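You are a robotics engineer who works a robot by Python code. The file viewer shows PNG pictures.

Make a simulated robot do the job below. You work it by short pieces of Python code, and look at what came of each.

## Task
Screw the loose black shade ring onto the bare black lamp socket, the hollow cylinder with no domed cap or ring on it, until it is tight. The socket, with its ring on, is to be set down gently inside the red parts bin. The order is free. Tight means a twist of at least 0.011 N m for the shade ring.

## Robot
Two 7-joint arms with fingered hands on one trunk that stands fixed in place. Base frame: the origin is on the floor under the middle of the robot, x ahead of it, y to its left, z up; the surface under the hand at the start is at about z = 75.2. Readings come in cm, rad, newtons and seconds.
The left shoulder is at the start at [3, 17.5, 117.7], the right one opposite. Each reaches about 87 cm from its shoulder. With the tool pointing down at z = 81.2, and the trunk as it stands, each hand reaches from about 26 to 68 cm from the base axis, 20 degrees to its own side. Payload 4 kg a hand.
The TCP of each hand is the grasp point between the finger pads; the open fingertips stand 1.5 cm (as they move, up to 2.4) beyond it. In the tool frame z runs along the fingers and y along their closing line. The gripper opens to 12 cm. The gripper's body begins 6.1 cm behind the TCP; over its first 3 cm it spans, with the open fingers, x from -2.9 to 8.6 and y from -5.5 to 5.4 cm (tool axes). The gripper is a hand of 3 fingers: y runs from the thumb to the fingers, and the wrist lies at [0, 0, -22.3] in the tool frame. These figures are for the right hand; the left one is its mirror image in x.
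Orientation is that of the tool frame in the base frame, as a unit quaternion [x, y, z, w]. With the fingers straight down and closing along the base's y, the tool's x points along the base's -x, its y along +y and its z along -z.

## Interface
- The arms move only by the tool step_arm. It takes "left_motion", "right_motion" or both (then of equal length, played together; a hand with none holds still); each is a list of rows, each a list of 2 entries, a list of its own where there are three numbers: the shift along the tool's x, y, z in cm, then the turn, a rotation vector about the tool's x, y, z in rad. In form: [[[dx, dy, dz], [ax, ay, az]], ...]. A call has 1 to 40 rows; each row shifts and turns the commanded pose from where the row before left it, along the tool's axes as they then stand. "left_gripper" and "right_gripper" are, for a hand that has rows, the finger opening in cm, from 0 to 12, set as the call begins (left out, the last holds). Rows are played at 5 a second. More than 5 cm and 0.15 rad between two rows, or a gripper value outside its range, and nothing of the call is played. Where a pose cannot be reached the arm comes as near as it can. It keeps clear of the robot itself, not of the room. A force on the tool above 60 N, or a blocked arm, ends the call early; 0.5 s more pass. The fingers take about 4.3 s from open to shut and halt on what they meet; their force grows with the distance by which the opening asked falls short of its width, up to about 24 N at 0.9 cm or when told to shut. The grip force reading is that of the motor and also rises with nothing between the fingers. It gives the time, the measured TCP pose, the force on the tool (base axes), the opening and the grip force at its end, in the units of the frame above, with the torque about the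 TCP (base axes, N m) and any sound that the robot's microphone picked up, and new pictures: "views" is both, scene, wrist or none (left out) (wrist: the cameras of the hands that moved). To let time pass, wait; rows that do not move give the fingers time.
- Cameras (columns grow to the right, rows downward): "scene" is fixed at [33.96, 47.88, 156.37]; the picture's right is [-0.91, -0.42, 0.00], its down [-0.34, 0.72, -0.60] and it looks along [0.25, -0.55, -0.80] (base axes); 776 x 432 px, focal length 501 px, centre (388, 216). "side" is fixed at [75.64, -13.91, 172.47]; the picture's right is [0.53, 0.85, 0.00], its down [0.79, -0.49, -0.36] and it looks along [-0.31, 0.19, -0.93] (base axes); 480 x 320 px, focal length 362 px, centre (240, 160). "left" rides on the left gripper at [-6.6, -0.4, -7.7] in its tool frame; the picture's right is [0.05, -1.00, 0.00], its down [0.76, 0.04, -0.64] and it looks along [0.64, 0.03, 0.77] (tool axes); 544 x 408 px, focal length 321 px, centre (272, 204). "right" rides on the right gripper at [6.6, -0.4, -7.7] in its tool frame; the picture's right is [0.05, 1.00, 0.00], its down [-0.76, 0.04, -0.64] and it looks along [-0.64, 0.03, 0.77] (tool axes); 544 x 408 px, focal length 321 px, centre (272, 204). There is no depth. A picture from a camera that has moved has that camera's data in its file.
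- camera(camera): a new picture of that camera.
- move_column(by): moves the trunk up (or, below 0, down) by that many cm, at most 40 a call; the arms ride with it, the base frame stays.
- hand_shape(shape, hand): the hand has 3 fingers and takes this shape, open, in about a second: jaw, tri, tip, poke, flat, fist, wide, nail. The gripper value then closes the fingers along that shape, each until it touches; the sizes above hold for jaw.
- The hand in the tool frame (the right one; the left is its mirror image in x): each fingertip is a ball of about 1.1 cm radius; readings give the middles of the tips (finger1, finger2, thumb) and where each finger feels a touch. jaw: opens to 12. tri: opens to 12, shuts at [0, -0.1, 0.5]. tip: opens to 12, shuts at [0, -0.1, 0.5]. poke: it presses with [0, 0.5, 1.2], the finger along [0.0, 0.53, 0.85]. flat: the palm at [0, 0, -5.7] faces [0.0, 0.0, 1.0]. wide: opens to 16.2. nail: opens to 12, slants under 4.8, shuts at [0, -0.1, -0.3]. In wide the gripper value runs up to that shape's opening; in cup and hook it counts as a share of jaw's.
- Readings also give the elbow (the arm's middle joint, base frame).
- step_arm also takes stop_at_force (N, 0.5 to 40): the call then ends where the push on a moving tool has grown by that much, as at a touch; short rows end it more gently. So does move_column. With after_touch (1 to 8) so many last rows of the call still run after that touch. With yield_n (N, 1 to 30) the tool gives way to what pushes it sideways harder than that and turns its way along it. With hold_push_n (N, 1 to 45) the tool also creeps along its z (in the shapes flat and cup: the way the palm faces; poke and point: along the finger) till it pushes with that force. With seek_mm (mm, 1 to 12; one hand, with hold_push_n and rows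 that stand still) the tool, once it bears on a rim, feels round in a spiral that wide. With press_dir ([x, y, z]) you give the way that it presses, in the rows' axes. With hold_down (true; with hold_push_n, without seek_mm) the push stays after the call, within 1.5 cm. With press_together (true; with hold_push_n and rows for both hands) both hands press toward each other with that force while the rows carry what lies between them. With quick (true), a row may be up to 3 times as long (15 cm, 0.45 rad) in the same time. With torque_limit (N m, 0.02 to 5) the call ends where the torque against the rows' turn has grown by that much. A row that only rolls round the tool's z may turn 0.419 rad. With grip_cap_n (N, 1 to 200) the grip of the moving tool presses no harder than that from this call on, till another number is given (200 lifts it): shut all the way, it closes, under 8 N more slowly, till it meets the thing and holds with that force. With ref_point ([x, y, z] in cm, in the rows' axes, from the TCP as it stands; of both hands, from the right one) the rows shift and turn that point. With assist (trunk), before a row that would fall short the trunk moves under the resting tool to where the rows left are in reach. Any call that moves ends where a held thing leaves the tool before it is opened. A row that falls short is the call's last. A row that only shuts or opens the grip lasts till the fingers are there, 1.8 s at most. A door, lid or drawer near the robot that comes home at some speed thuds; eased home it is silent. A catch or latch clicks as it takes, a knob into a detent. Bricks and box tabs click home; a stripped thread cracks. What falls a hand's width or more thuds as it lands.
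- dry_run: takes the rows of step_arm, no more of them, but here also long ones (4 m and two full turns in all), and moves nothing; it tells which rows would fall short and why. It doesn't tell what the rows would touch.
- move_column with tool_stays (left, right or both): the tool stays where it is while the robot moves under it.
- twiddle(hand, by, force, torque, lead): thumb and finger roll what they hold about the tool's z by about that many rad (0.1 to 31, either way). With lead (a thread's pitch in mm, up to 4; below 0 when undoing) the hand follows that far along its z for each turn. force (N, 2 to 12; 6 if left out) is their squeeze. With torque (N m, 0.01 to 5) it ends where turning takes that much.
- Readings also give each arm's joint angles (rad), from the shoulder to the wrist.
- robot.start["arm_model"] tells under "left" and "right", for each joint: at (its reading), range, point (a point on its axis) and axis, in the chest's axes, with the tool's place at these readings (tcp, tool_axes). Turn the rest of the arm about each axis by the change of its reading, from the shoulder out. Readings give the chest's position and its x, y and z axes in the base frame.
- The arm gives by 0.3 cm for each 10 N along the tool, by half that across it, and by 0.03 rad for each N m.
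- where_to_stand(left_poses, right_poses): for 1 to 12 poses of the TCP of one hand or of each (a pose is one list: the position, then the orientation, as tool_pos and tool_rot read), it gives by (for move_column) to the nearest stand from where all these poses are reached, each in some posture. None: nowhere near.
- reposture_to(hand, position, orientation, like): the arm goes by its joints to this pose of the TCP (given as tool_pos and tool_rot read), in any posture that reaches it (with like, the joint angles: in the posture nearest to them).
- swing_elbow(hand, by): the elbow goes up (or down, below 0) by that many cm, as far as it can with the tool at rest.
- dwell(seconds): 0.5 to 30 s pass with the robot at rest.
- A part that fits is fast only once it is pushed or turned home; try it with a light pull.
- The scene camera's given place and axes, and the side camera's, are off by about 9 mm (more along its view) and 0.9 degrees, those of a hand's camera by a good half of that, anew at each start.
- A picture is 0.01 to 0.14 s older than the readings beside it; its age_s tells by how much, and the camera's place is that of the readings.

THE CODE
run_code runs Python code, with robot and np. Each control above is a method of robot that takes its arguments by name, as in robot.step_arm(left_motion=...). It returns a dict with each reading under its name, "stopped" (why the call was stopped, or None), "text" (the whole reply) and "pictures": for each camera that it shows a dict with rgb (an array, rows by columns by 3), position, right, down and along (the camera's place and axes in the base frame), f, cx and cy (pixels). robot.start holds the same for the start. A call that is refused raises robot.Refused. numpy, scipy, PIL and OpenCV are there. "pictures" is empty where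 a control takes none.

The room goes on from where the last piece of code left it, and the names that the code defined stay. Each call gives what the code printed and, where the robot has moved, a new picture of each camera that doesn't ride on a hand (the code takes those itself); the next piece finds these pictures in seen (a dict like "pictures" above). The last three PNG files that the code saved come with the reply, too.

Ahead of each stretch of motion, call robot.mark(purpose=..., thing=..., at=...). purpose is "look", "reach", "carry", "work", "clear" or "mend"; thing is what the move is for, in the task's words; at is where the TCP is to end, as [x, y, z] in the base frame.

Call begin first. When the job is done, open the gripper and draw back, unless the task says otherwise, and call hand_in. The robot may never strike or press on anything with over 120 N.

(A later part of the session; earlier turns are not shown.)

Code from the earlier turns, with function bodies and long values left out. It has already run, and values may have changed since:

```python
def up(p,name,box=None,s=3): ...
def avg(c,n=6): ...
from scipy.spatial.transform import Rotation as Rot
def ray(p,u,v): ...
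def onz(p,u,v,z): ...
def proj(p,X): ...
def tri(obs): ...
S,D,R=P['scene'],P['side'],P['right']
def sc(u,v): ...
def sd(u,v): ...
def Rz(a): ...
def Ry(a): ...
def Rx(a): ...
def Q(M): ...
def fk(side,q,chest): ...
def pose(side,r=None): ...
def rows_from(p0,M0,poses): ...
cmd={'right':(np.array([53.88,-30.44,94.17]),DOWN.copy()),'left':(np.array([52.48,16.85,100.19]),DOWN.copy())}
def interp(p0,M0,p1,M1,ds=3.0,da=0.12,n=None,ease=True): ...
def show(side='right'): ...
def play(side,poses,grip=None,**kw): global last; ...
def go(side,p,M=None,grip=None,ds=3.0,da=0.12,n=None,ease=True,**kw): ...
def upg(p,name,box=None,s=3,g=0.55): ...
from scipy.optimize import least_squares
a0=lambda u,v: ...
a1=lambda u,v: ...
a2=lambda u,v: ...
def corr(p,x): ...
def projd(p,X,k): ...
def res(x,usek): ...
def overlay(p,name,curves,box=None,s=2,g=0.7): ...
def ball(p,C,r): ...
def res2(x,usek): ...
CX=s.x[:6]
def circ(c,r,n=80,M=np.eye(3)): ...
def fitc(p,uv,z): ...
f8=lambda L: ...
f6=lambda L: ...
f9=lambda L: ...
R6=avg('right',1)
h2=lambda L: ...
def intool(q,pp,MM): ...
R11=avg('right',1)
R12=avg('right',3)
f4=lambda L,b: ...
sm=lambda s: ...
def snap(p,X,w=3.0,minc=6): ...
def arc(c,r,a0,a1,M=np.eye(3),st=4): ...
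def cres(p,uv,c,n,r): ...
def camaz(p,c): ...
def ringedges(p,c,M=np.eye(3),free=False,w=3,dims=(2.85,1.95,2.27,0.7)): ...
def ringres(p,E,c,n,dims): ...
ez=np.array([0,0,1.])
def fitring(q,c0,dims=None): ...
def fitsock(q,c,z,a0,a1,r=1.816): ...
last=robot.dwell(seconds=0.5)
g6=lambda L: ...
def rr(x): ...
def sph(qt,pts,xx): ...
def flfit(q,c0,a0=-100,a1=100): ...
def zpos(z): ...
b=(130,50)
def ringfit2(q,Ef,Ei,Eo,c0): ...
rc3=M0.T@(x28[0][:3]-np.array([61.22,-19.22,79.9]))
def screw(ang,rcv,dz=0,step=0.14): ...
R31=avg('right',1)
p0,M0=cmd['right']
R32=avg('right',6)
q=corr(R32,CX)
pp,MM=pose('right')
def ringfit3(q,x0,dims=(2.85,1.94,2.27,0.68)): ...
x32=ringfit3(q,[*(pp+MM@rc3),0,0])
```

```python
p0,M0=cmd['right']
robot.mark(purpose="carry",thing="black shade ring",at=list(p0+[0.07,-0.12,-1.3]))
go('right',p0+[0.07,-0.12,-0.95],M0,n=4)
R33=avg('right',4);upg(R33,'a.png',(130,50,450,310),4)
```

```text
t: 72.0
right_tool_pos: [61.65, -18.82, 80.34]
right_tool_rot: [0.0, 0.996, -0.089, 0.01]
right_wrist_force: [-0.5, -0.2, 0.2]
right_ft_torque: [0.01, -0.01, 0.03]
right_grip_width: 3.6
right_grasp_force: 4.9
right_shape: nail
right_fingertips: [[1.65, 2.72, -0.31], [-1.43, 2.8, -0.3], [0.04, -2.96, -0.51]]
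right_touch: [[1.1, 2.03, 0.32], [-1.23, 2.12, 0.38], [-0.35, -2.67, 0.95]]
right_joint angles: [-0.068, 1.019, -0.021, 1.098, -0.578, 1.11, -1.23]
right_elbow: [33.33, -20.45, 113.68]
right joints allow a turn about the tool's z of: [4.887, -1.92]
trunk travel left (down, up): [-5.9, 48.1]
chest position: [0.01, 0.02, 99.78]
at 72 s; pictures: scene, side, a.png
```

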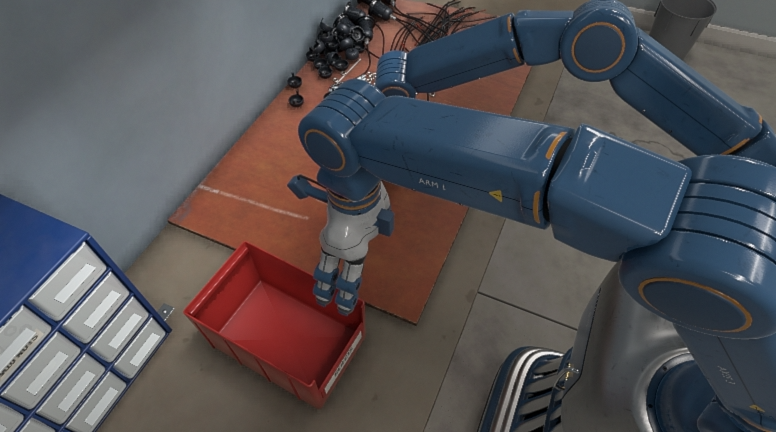

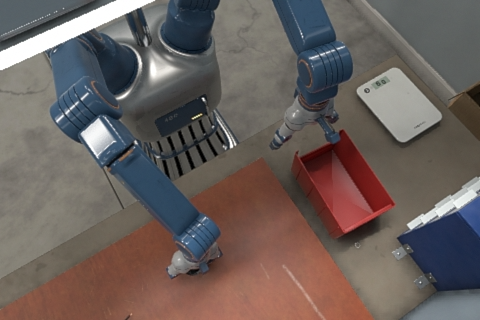

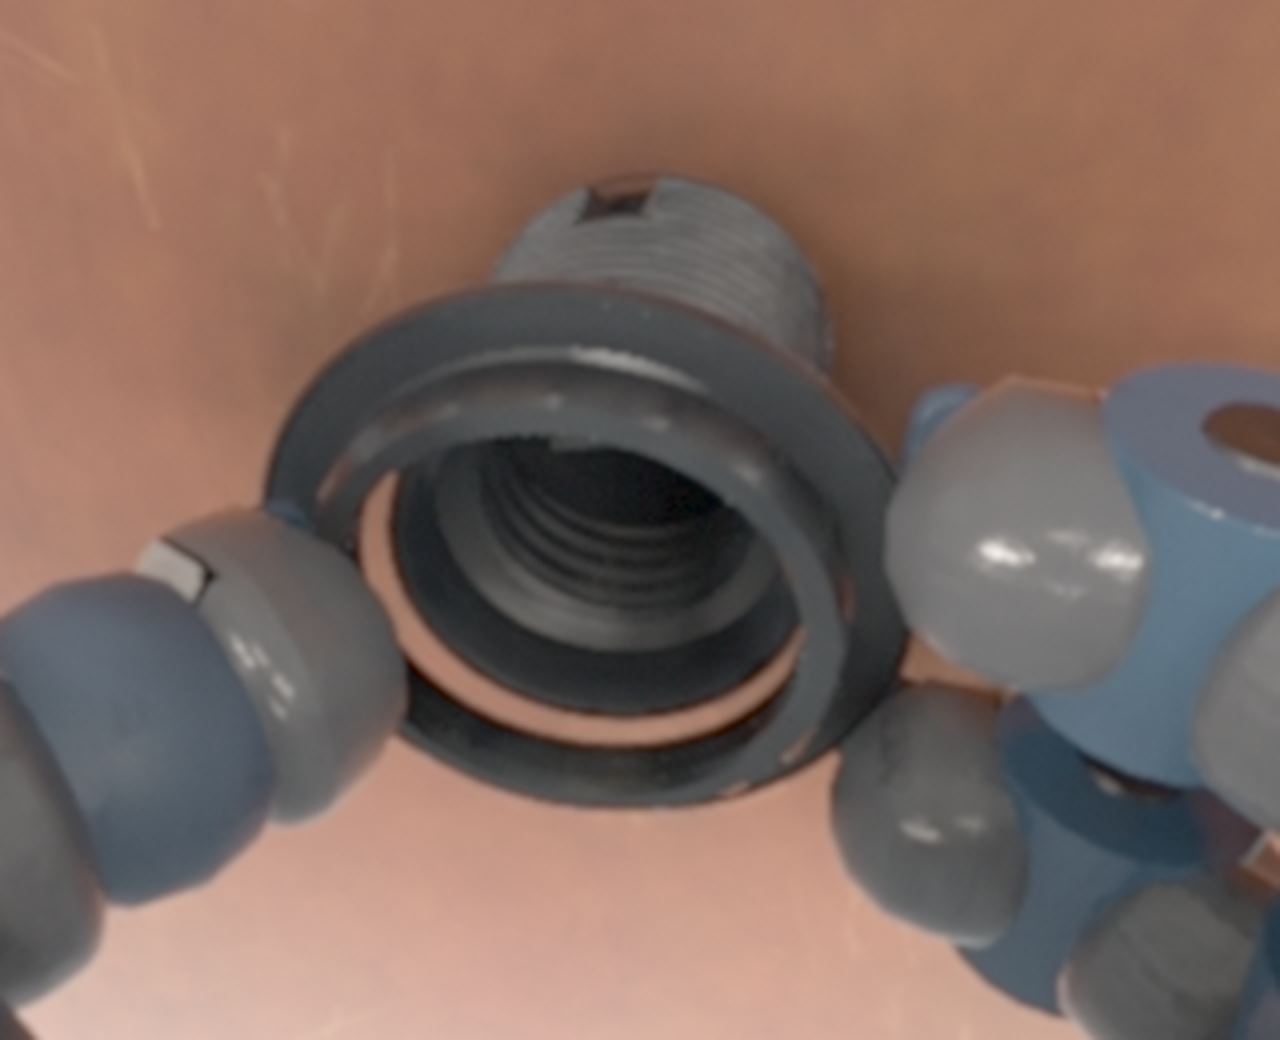

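```python
q=corr(R33,CX)
rin=f4([(359,525),(372,590),(410,658),(490,720),(610,747),(700,738),(760,708),(792,675)],b)
topS=f4([(398,475),(390,520),(403,585),(450,648),(530,700),(620,717),(700,704),(760,672),(800,625)],b)
for z in [79.3,79.4,79.5]: print('ring',z,fitc(q,rin,z))
for z in [79.0,79.1,79.2]: print('sock',z,fitc(q,topS,z))
```

```text
ring 79.3 (array([ 61.78 , -19.216,   2.011]), np.float64(0.03123382994340318))
ring 79.4 (array([ 61.694, -19.204,   1.987]), np.float64(0.030862286614826262))
ring 79.5 (array([ 61.608, -19.191,   1.963]), np.float64(0.030490743289917077))
sock 79.0 (array([ 61.761, -19.177,   1.878]), np.float64(0.025259874507028046))
sock 79.1 (array([ 61.678, -19.165,   1.857]), np.float64(0.024969748243954593))
sock 79.2 (array([ 61.595, -19.153,   1.835]), np.float64(0.024679621981451128))
at 72 s; pictures: none, as the robot has not moved
```

```python
p0,M0=cmd['right'];p0=p0+[0.02,0.03,0]
robot.mark(purpose="work",thing="black shade ring",at=list(p0-[0,0,0.45]))
play('right',[(p0-[0,0,z],M0) for z in [0.1,0.2,0.3,0.38,0.45,0.45,0.45,0.45]])
R34=avg('right',1);upg(R34,'a.png',(130,50,450,310),4);print(cmd['right'][0])
```

```text
t: 73.8
right_tool_pos: [61.82, -18.68, 80.13]
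right_tool_rot: [0.0, 0.996, -0.089, 0.01]
right_wrist_force: [-0.4, -0.7, 1.8]
right_mean force: [0.17, -0.04, 2.39]
right_ft_torque: [0.05, 0.01, 0.03]
right_grip_width: 3.61
right_grasp_force: 5.0
right_shape: nail
right_fingertips: [[1.59, 2.8, -0.37], [-1.43, 2.8, -0.3], [0.04, -2.96, -0.51]]
right_touch: [[1.21, 1.99, 0.03], [-1.24, 2.13, 0.46], [-0.22, -2.66, 0.79]]
right_joint angles: [-0.068, 1.025, -0.021, 1.096, -0.578, 1.107, -1.229]
right_elbow: [32.94, -20.37, 113.7]
right joints allow a turn about the tool's z of: [4.887, -1.92]
trunk travel left (down, up): [-5.9, 48.1]
chest position: [0.0, 0.02, 99.78]
[ 61.624 -18.742  80.027]
at 74 s; pictures: scene, side, a.png
```

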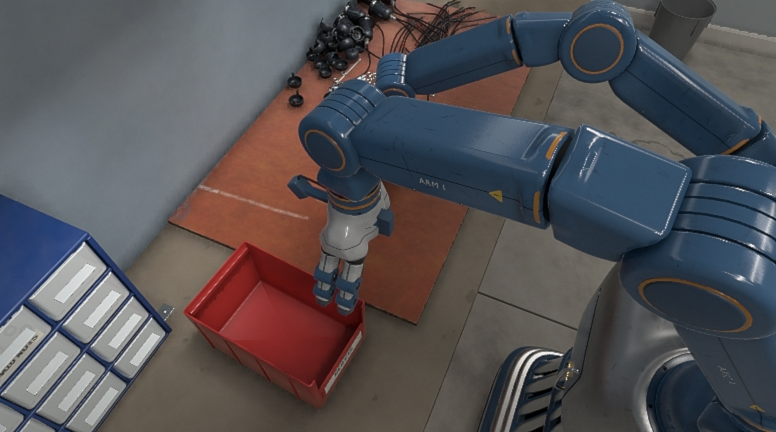

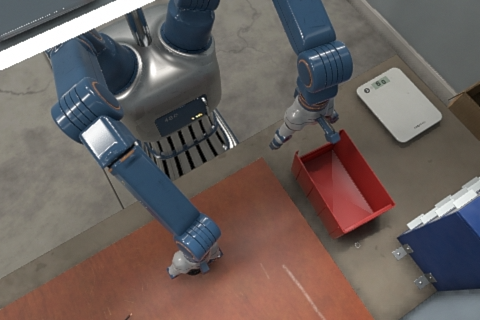

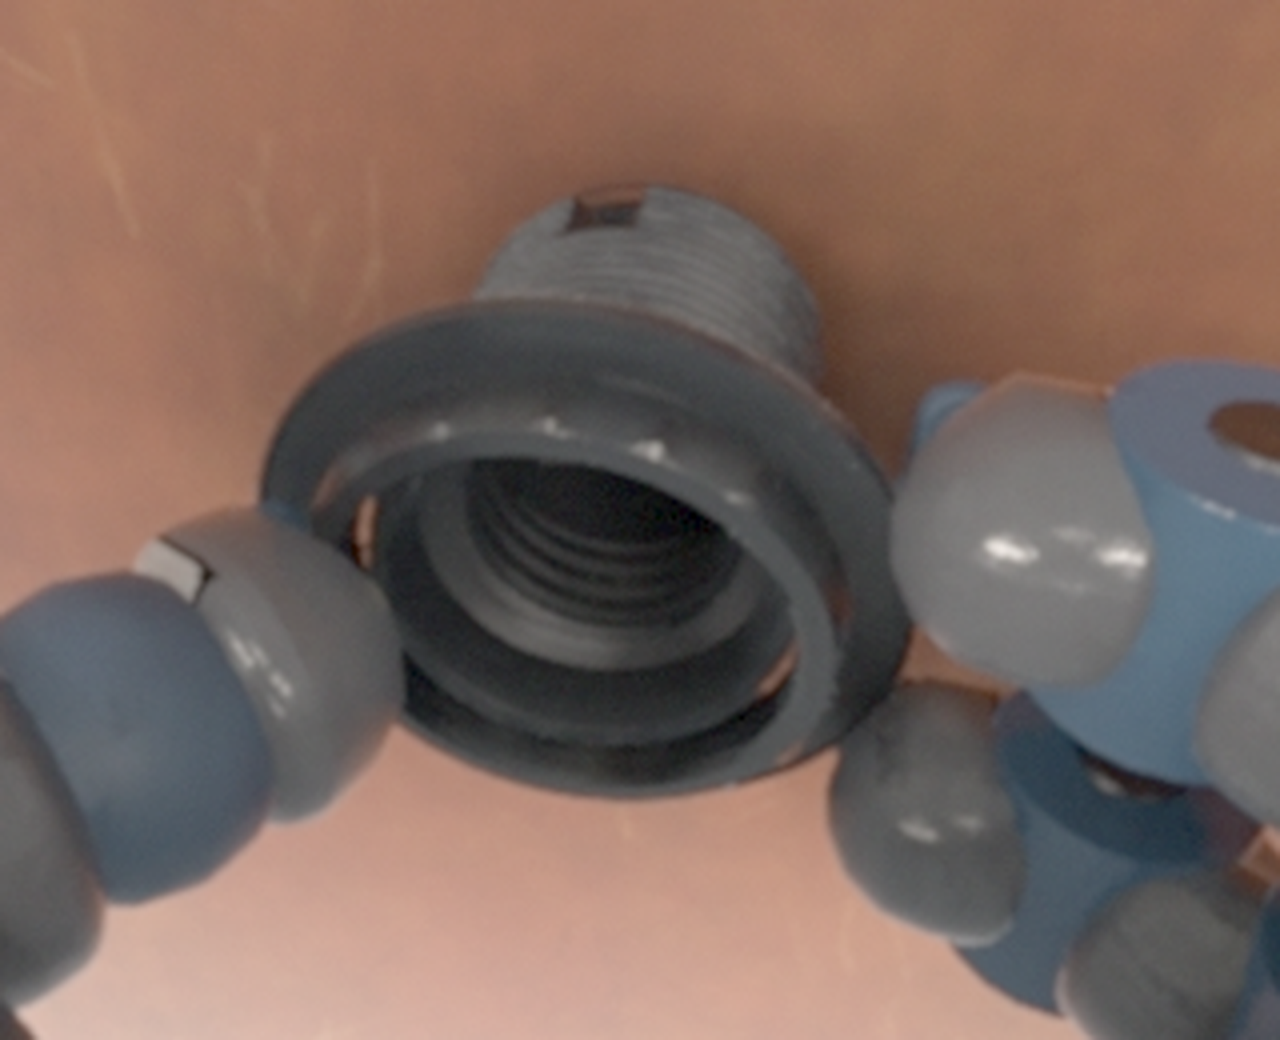

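```python
R34=avg('right',8);q=corr(R34,CX);upg(R34,'a.png',(180,85,370,260),6,g=0.5)
q2=corr(R33,CX);upg(R33,'b.png',(180,85,370,260),6,g=0.5)
```

```text
at 74 s; pictures: a.png, b.png
```

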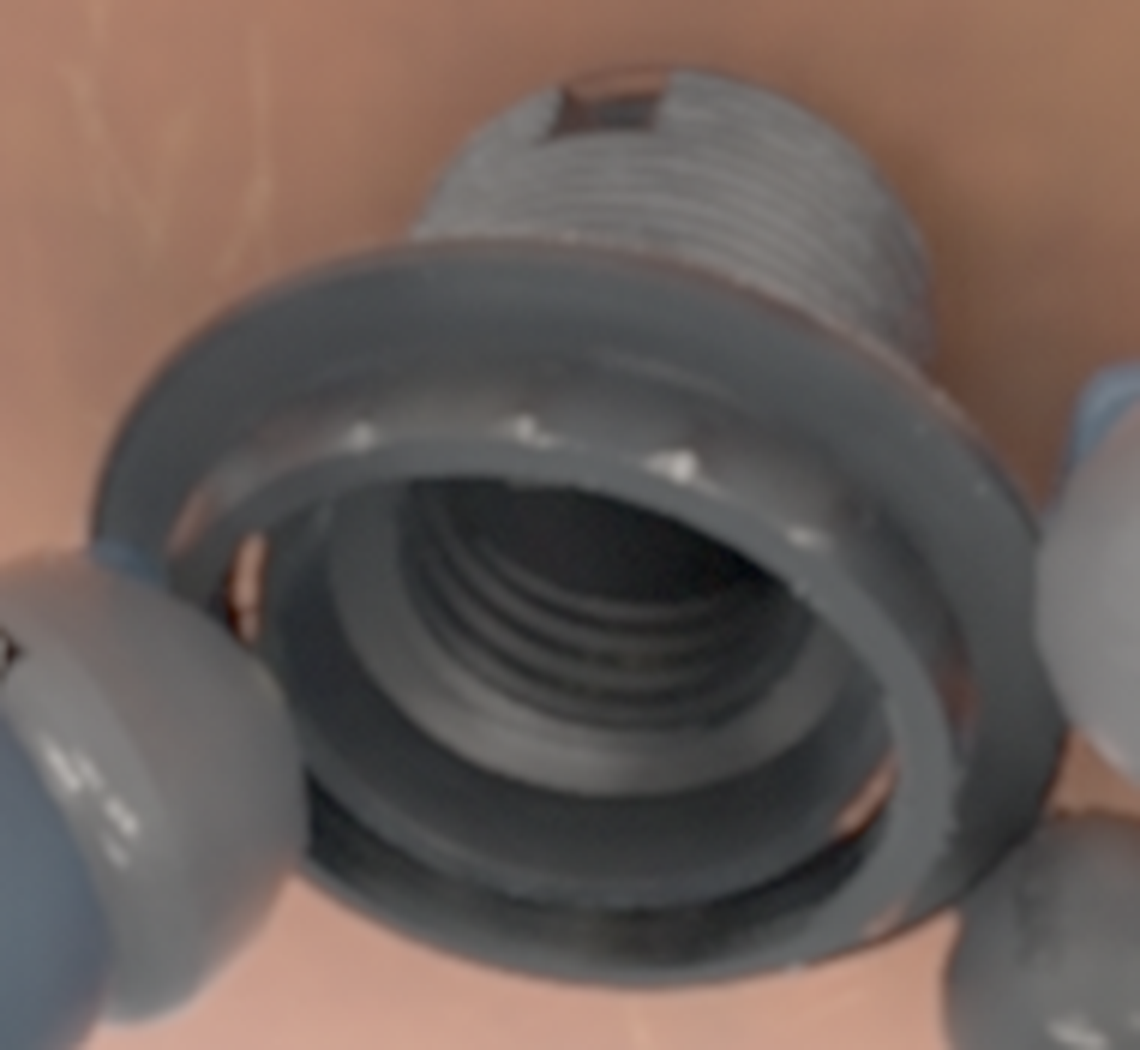

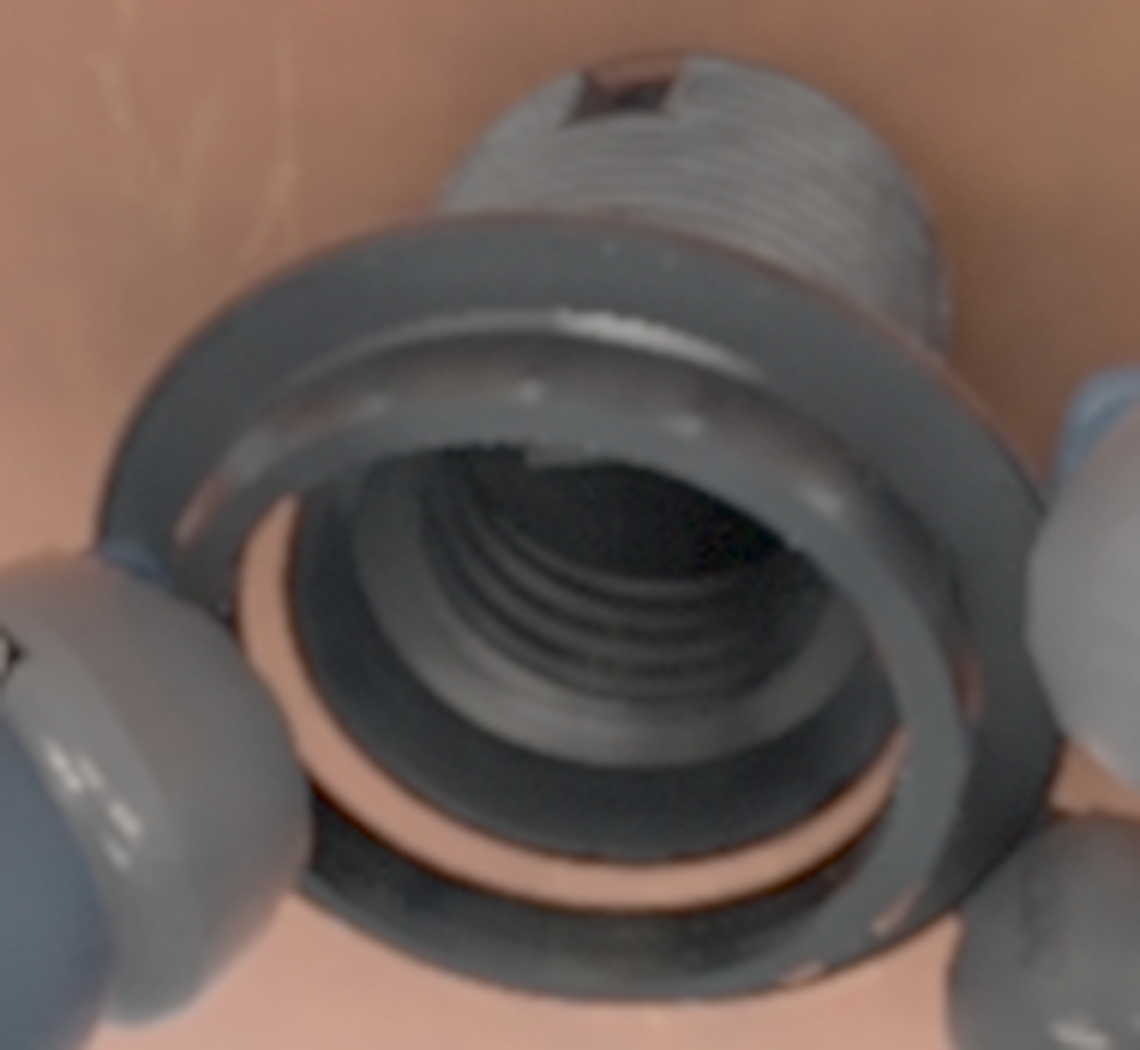

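```python
k6=lambda L:np.array([(180+u_/6,85+v_/6) for u_,v_ in L])
pp,MM=pose('right')
x34=ringfit2(q,k6([(88,535),(110,445),(200,330),(330,260),(500,232),(680,255),(850,330),(970,425),(1042,530),(1068,735),(1040,825)]),k6([(255,535),(330,495),(480,475),(640,502),(780,575),(870,665),(900,770),(860,880)]),k6([(400,930),(520,975),(640,989),(760,975)]),[61.7,-19.1,79.1])
x33=ringfit2(q2,k6([(97,535),(120,440),(210,320),(350,237),(530,208),(700,232),(860,305),(980,410),(1045,505),(1064,740),(1040,820)]),k6([(275,505),(360,462),(500,443),(650,470),(790,545),(880,650),(908,740),(860,885)]),k6([(400,945),(520,990),(640,1003),(760,990)]),[61.7,-19.1,79.4])
print(x34,x33)
print(fitc(q,k6([(268,545),(262,620),(300,735),(380,825),(500,890),(620,910),(730,892),(835,830),(885,765)]),79.15),fitc(q2,k6([(298,500),(285,590),(310,690),(400,790),(520,848),(640,865),(760,838),(850,785),(900,730)]),79.15))
print(fitc(q,k6([(450,160),(490,120),(560,85),(680,65),(780,92),(860,155),(915,240)]),75.1),fitc(q2,k6([(470,150),(510,105),(575,70),(700,50),(800,78),(880,145),(932,230)]),75.1))
print(q['position'],q2['position'])
```

```text
(array([ 61.695, -19.172,  79.122,   0.023,   0.117]), np.float64(0.025355519383310144)) (array([ 61.723, -19.235,  79.24 ,   0.018,   0.027]), np.float64(0.022555960841868814))
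(array([ 61.843, -19.151,   1.87 ]), np.float64(0.033576127286486734)) (array([ 61.646, -19.179,   1.843]), np.float64(0.043627340551140925))
(array([ 61.752, -19.218,   1.903]), np.float64(0.02510192292249358)) (array([ 61.667, -19.203,   1.871]), np.float64(0.018431851463386106))
[ 54.561 -18.104  87.537] [ 54.531 -18.164  87.707]
at 74 s; pictures: none, as the robot has not moved
```

```python
def wrench(n):
    global last
    F=[];Tq=[];Pp=[]
    for i in range(n):
        last=robot.dwell(seconds=0.5);F.append(last['right_mean force']);Tq.append(last['right_ft_torque']);Pp.append(last['right_tool_pos'])
    print(np.c_[F,Tq]);print(np.mean(F,0),np.mean(Tq,0),np.mean(Pp,0),last.get('right_touch'))
wrench(5)
R35=avg('right',4);upg(R35,'a.png',(180,85,370,260),6,g=0.5)
```

```text
[[-0.25  0.02  1.56  0.03  0.05  0.02]
 [-0.07  0.26  1.8   0.03 -0.01 -0.02]
 [-0.38 -0.31  1.27  0.02  0.   -0.04]
 [-0.07 -0.65  1.7   0.06  0.01 -0.02]
 [ 0.19 -0.03  1.33  0.02  0.03  0.02]]
[-0.116 -0.142  1.532] [ 0.032  0.016 -0.008] [ 61.81  -18.678  80.12 ] [[1.27, 1.94, 0.09], [-1.2, 2.09, 0.5], [-0.18, -2.7, 0.79]]
at 76 s; pictures: scene, side, a.png
```

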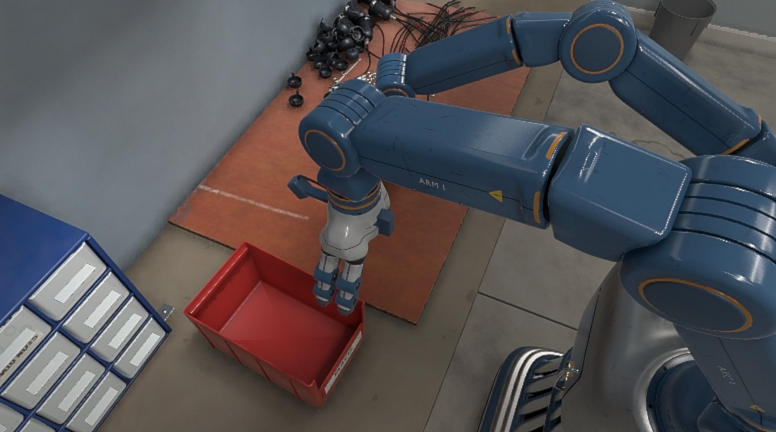

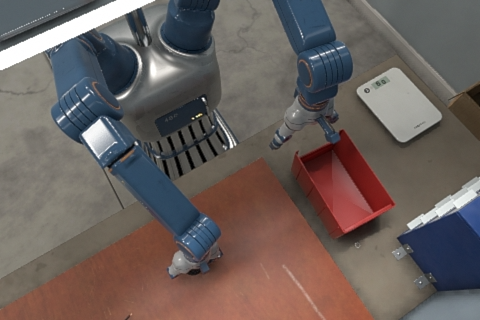

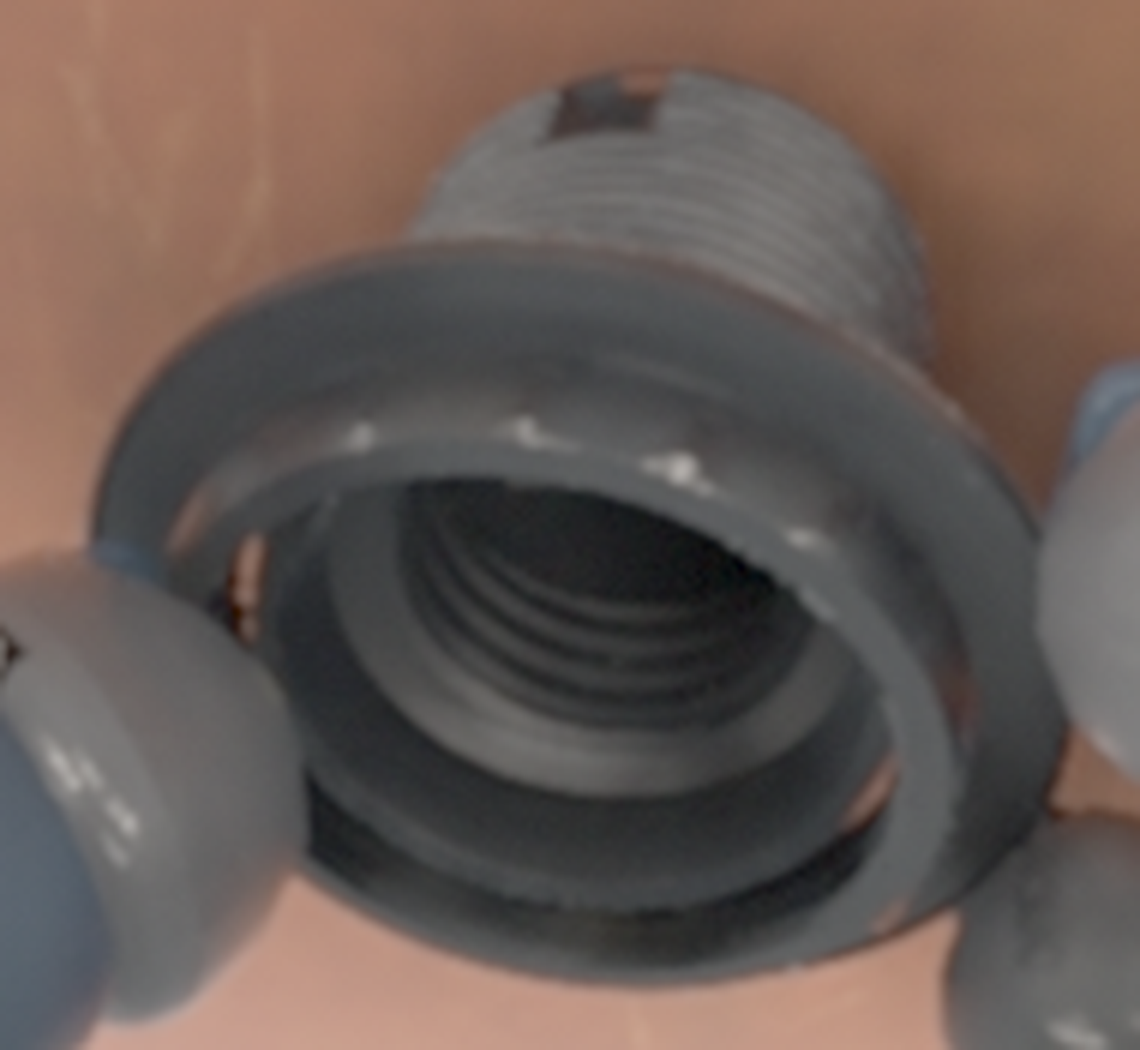

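```python
p0,M0=cmd['right'];rc4=rc3+M0.T@np.array([0,0,0.08])
Cc=p0+M0@rc4
M4=Rot.from_rotvec([0.0,-0.09,0]).as_matrix()@M0
sh=np.array([-0.04,0.09,0])
Mh=Rot.from_rotvec([0.0,-0.045,0]).as_matrix()@M0
poses=[(Cc+[0,0,0.1]-M0@rc4,M0),(Cc+sh+[0,0,0.2]-Mh@rc4,Mh),(Cc+sh+[0,0,0.25]-M4@rc4,M4)]+[(Cc+sh+[0,0,z]-M4@rc4,M4) for z in [0.17,0.1,0.03,-0.03,-0.03,-0.03,-0.03]]
play('right',poses)
R36=avg('right',3);upg(R36,'a.png',(180,85,370,260),6,g=0.5);print(cmd['right'][0])
```

```text
t: 78.5
right_tool_pos: [61.66, -18.4, 79.92]
right_tool_rot: [0.005, 0.995, -0.088, 0.055]
right_wrist_force: [-0.3, -0.5, -0.5]
right_mean force: [0.09, 0.19, 0.03]
right_ft_torque: [0.02, 0.04, 0.01]
right_grip_width: 3.56
right_grasp_force: 5.1
right_shape: nail
right_fingertips: [[1.5, 2.67, -0.22], [-1.43, 2.8, -0.3], [0.04, -2.96, -0.51]]
right_touch: [[1.07, 1.99, 0.39], [-1.04, 2.07, 0.51], [-0.23, -2.71, 0.81]]
right_joint angles: [-0.086, 0.96, -0.047, 1.241, -0.621, 0.951, -1.15]
right_elbow: [32.4, -21.05, 115.96]
right joints allow a turn about the tool's z of: [5.061, -2.094]
trunk travel left (down, up): [-5.9, 48.1]
chest position: [0.01, 0.02, 99.78]
[ 61.495 -18.652  79.994]
at 79 s; pictures: scene, side, a.png
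```

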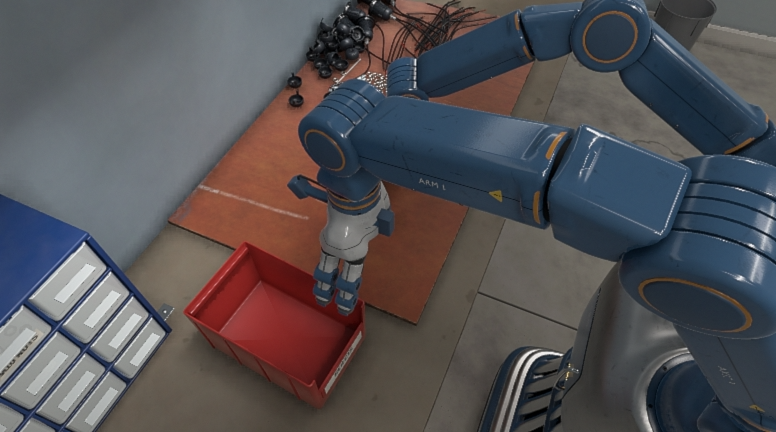

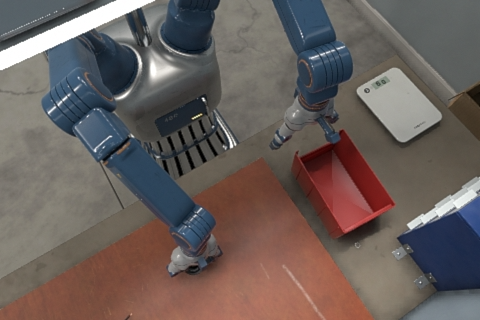

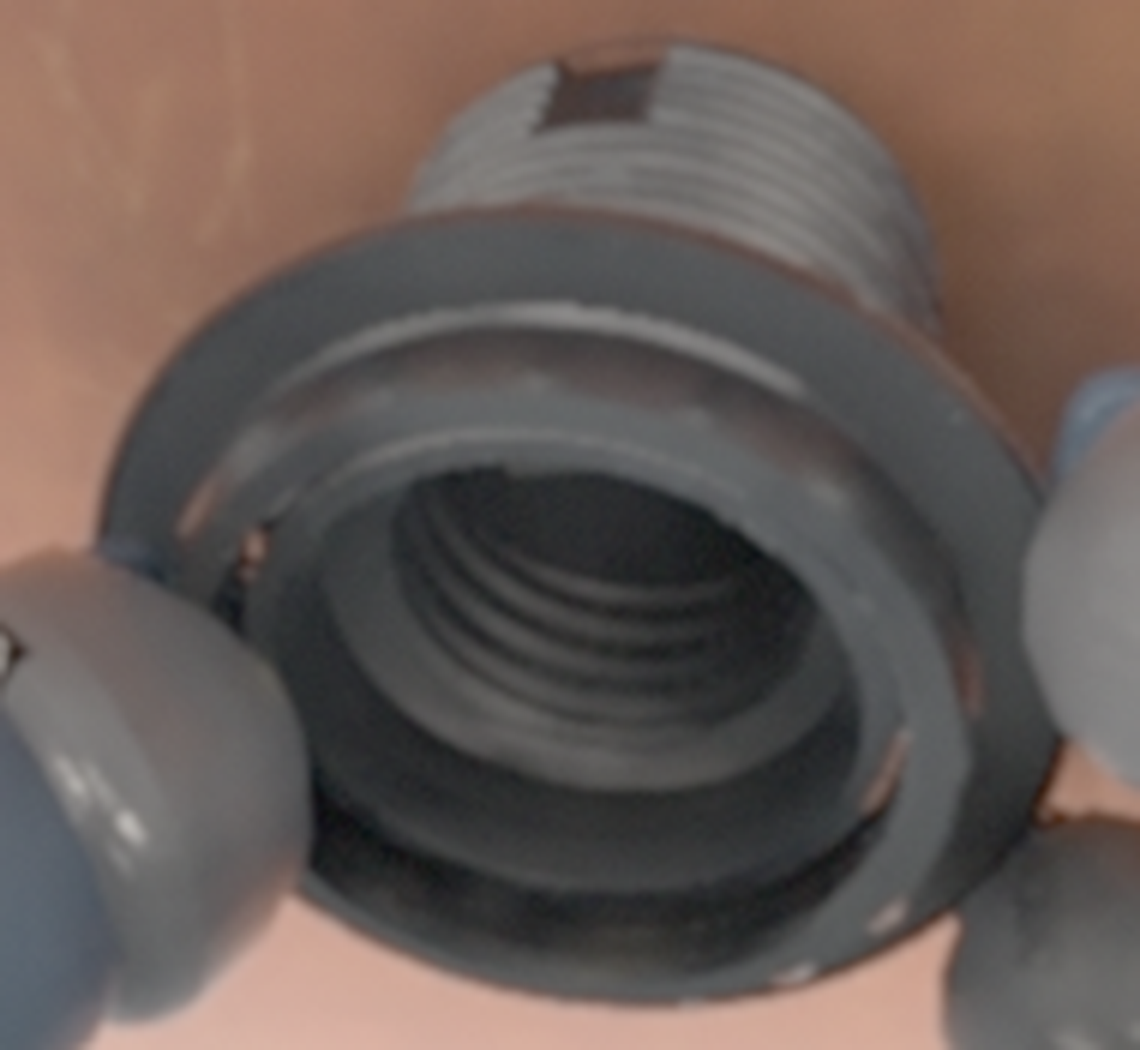

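```python
p0,M0=cmd['right'];Cc=p0+M0@rc3
M5=Rot.from_rotvec([0.0,0.09,0]).as_matrix()@M0
Mh=Rot.from_rotvec([0.0,0.045,0]).as_matrix()@M0
pre=[(Cc+[0,0,0.05]-Mh@rc3,Mh),(Cc+[0,0,0.12]-M5@rc3,M5),(Cc+[0,0,0.16]-M5@rc3,M5)]
sv=cmd['right'];cmd['right']=pre[-1]
poses=pre+screw(1.5,rc3,dz=-0.12);poses+=[poses[-1]]*3
cmd['right']=sv
robot.mark(purpose="work",thing="black shade ring",at=list(poses[-1][0]))
play('right',poses)
R37=avg('right',3);upg(R37,'a.png',(180,85,370,260),6,g=0.5);print(cmd['right'][0])
```

```text
t: 82.2
right_tool_pos: [62.21, -19.2, 79.99]
right_tool_rot: [0.679, 0.728, -0.074, -0.054]
right_wrist_force: [0.0, -0.1, -0.3]
right_mean force: [0.25, 0.14, -0.1]
right_ft_torque: [0.01, 0.01, 0.05]
right_grip_width: 3.54
right_grasp_force: 4.8
right_shape: nail
right_fingertips: [[1.5, 2.67, -0.22], [-1.43, 2.8, -0.3], [0.04, -2.96, -0.51]]
right_touch: [[1.09, 1.97, 0.39], [-1.08, 2.1, 0.49], [-0.25, -2.65, 0.88]]
right_joint angles: [-0.049, 1.251, -0.18, 0.597, -0.213, 1.48, -0.023]
right_elbow: [35.64, -19.0, 106.46]
right joints allow a turn about the tool's z of: [3.142, -3.142]
trunk travel left (down, up): [-5.9, 48.1]
chest position: [0.01, 0.02, 99.78]
[ 62.169 -19.194  80.038]
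at 82 s; pictures: scene, side, a.png
```

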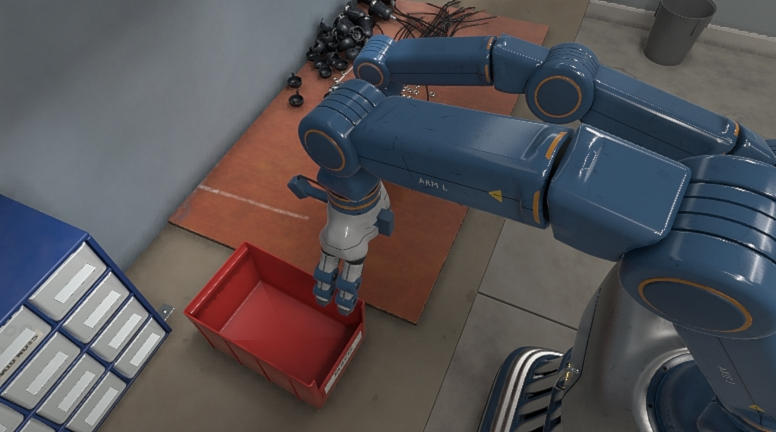

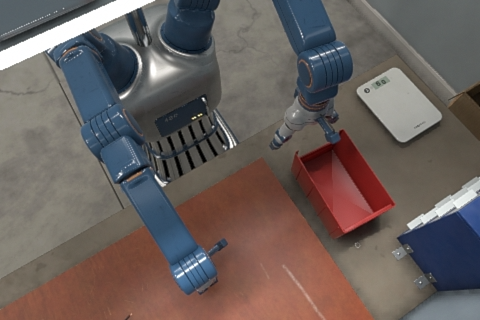

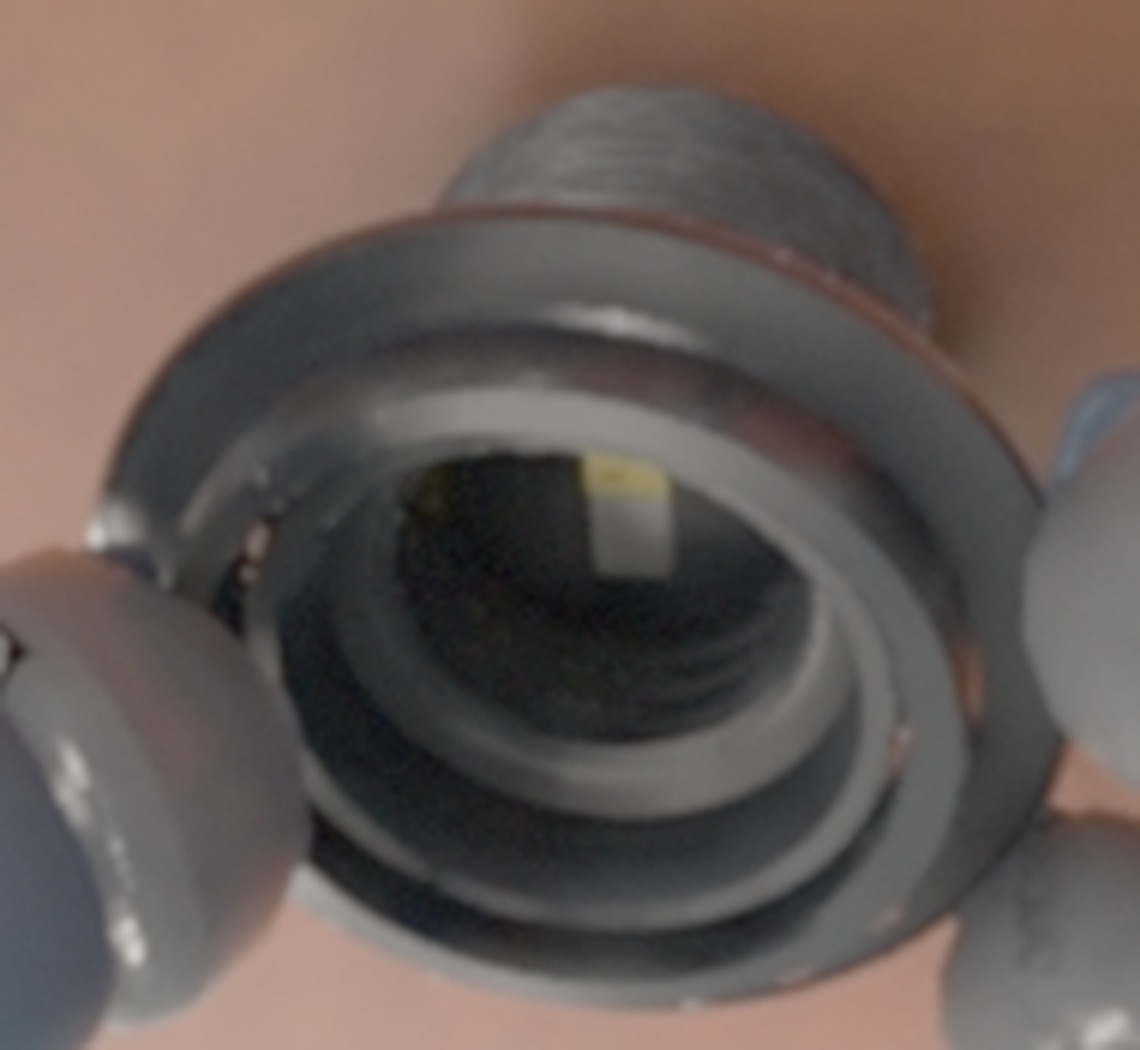

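```python
poses=screw(1.4,rc3,dz=-0.3);poses+=[poses[-1]]*3
play('right',poses)
R38=avg('right',3);upg(R38,'a.png',(180,85,370,260),6,g=0.5);print(cmd['right'][0])
```

```text
t: 84.8
right_tool_pos: [61.83, -19.67, 79.8]
right_tool_rot: [0.988, 0.121, -0.022, -0.089]
right_wrist_force: [-0.3, 0.6, 0.3]
right_mean force: [-0.09, 0.08, -0.07]
right_ft_torque: [0.03, 0.01, 0.01]
right_grip_width: 3.49
right_grasp_force: 4.6
right_shape: nail
right_fingertips: [[1.5, 2.67, -0.22], [-1.38, 2.98, -0.26], [0.05, -2.83, -0.56]]
right_touch: [[1.12, 2.1, 0.56], [-1.15, 2.28, 0.53], [-0.28, -2.64, 0.78]]
right_joint angles: [-0.047, 1.087, -0.309, 0.913, 0.093, 1.211, 1.197]
right_elbow: [33.8, -21.06, 111.46]
right joints allow a turn about the tool's z of: [2.094, -4.538]
trunk travel left (down, up): [-5.9, 48.1]
chest position: [0.01, 0.02, 99.78]
[ 61.726 -19.799  79.738]
at 85 s; pictures: scene, side, a.png
```

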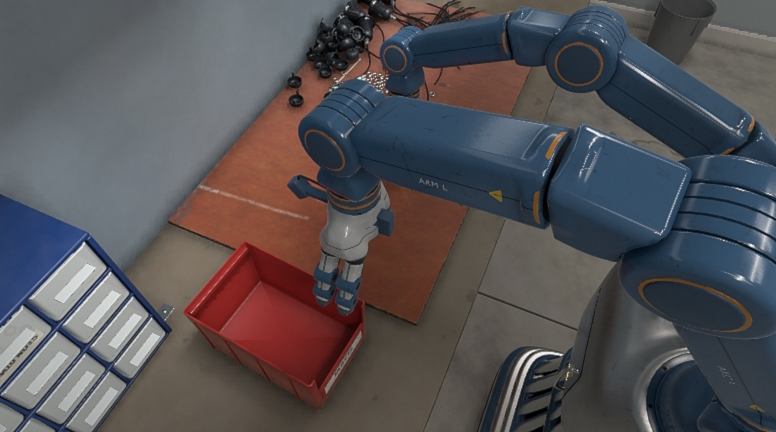

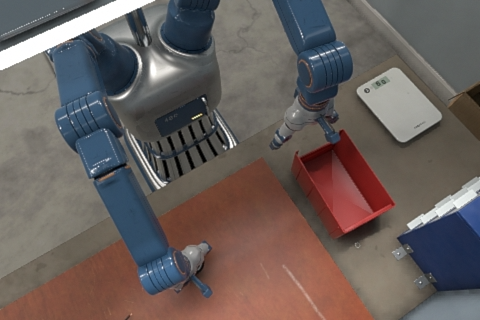

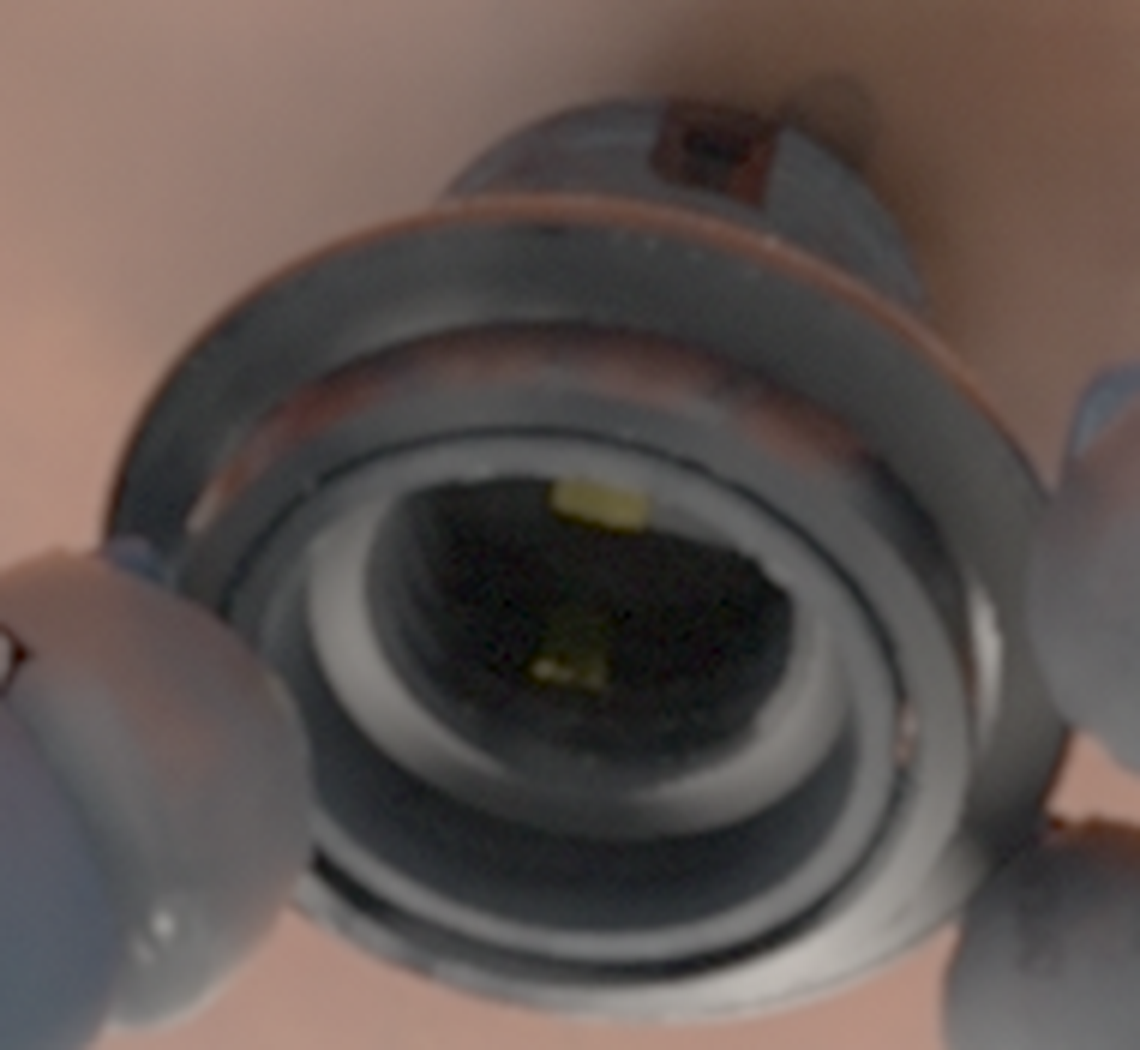

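```python
poses=screw(0.7,rc3,dz=-0.33);poses+=[poses[-1]]*3
play('right',poses)
R39=avg('right',3);upg(R39,'a.png',(180,85,370,260),6,g=0.5);print(cmd['right'][0])
```

```text
t: 86.5
right_tool_pos: [61.35, -19.74, 79.45]
right_tool_rot: [0.97, -0.226, 0.011, -0.09]
right_wrist_force: [0.4, -1.1, 0.1]
right_mean force: [0.27, 0.46, 0.54]
right_ft_torque: [0.01, 0.02, -0.02]
right_grip_width: 3.49
right_grasp_force: 5.3
right_shape: nail
right_fingertips: [[1.53, 2.74, -0.17], [-1.38, 2.98, -0.26], [0.05, -2.83, -0.56]]
right_touch: [[1.06, 2.11, 0.48], [-0.95, 2.23, 0.6], [-0.3, -2.58, 0.87]]
right_joint angles: [-0.141, 0.991, -0.445, 1.168, 0.243, 0.96, 1.787]
right_elbow: [32.45, -20.35, 114.93]
right joints allow a turn about the tool's z of: [1.571, -5.411]
trunk travel left (down, up): [-5.9, 48.1]
chest position: [0.0, 0.02, 99.78]
[ 61.329 -19.754  79.408]
at 87 s; pictures: scene, side, a.png
```

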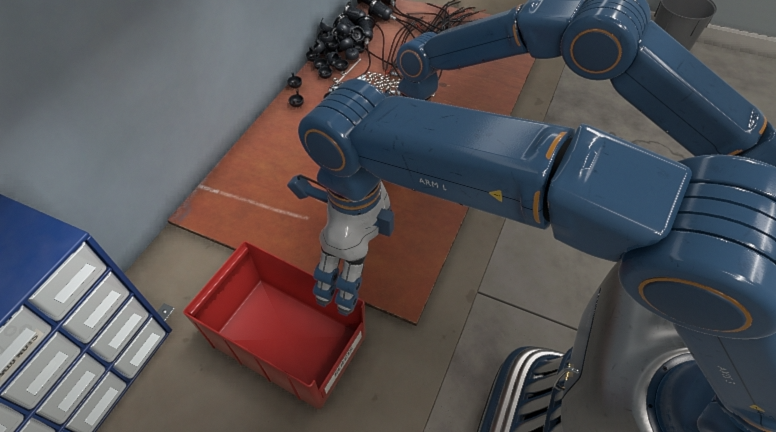

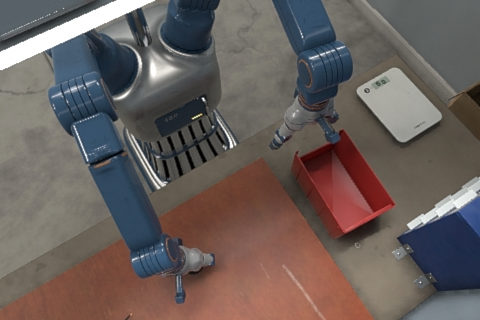

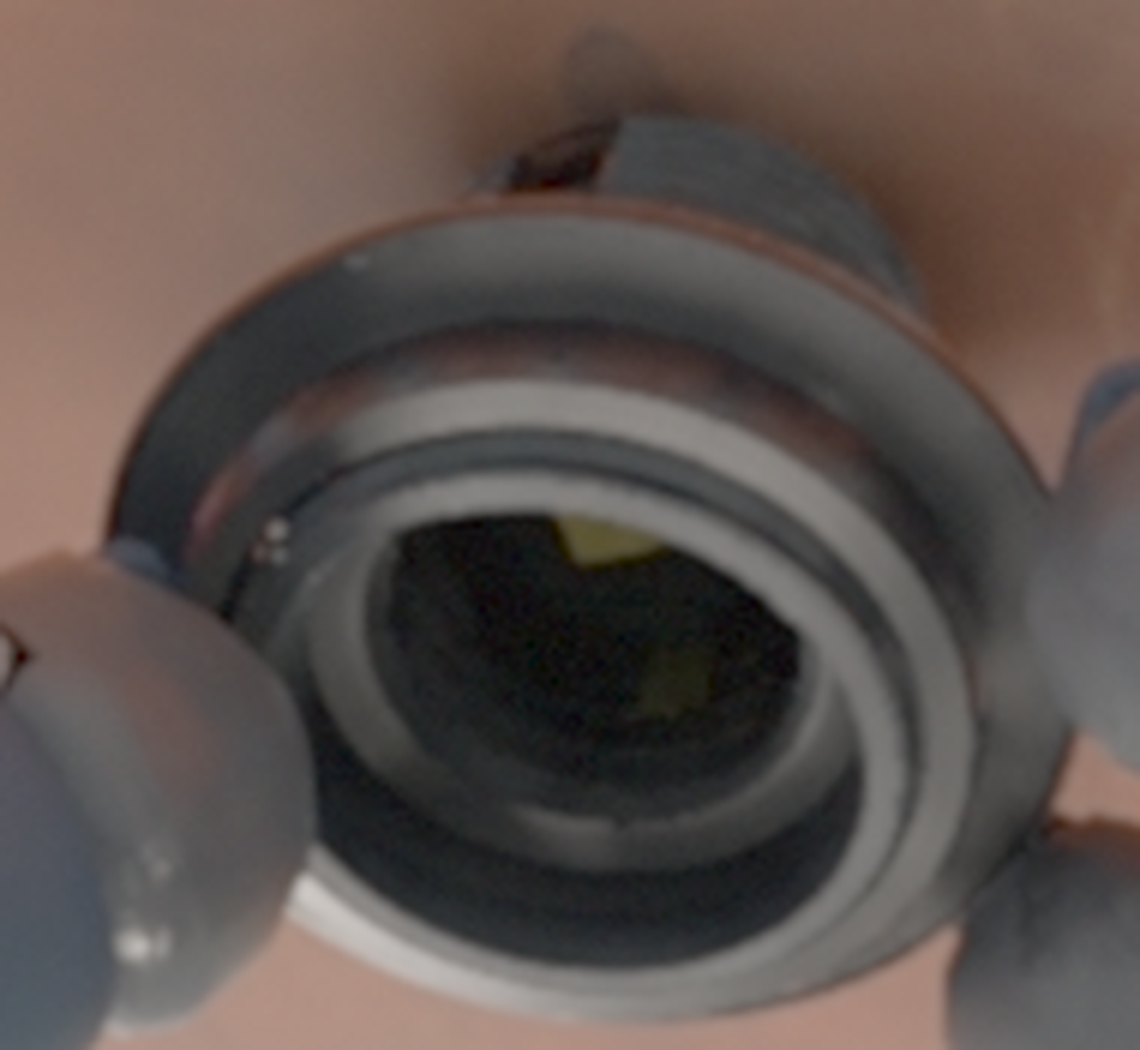

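```python
S2=avg('scene',12);upg(S2,'a.png',(295,0,425,90),9,g=0.55)
upg(R,'b.png',(0,150,240,300),5,g=0.55)
upg(avg('right',2),'c.png',None,2,g=0.7)
```

```text
at 87 s; pictures: a.png, b.png, c.png
```

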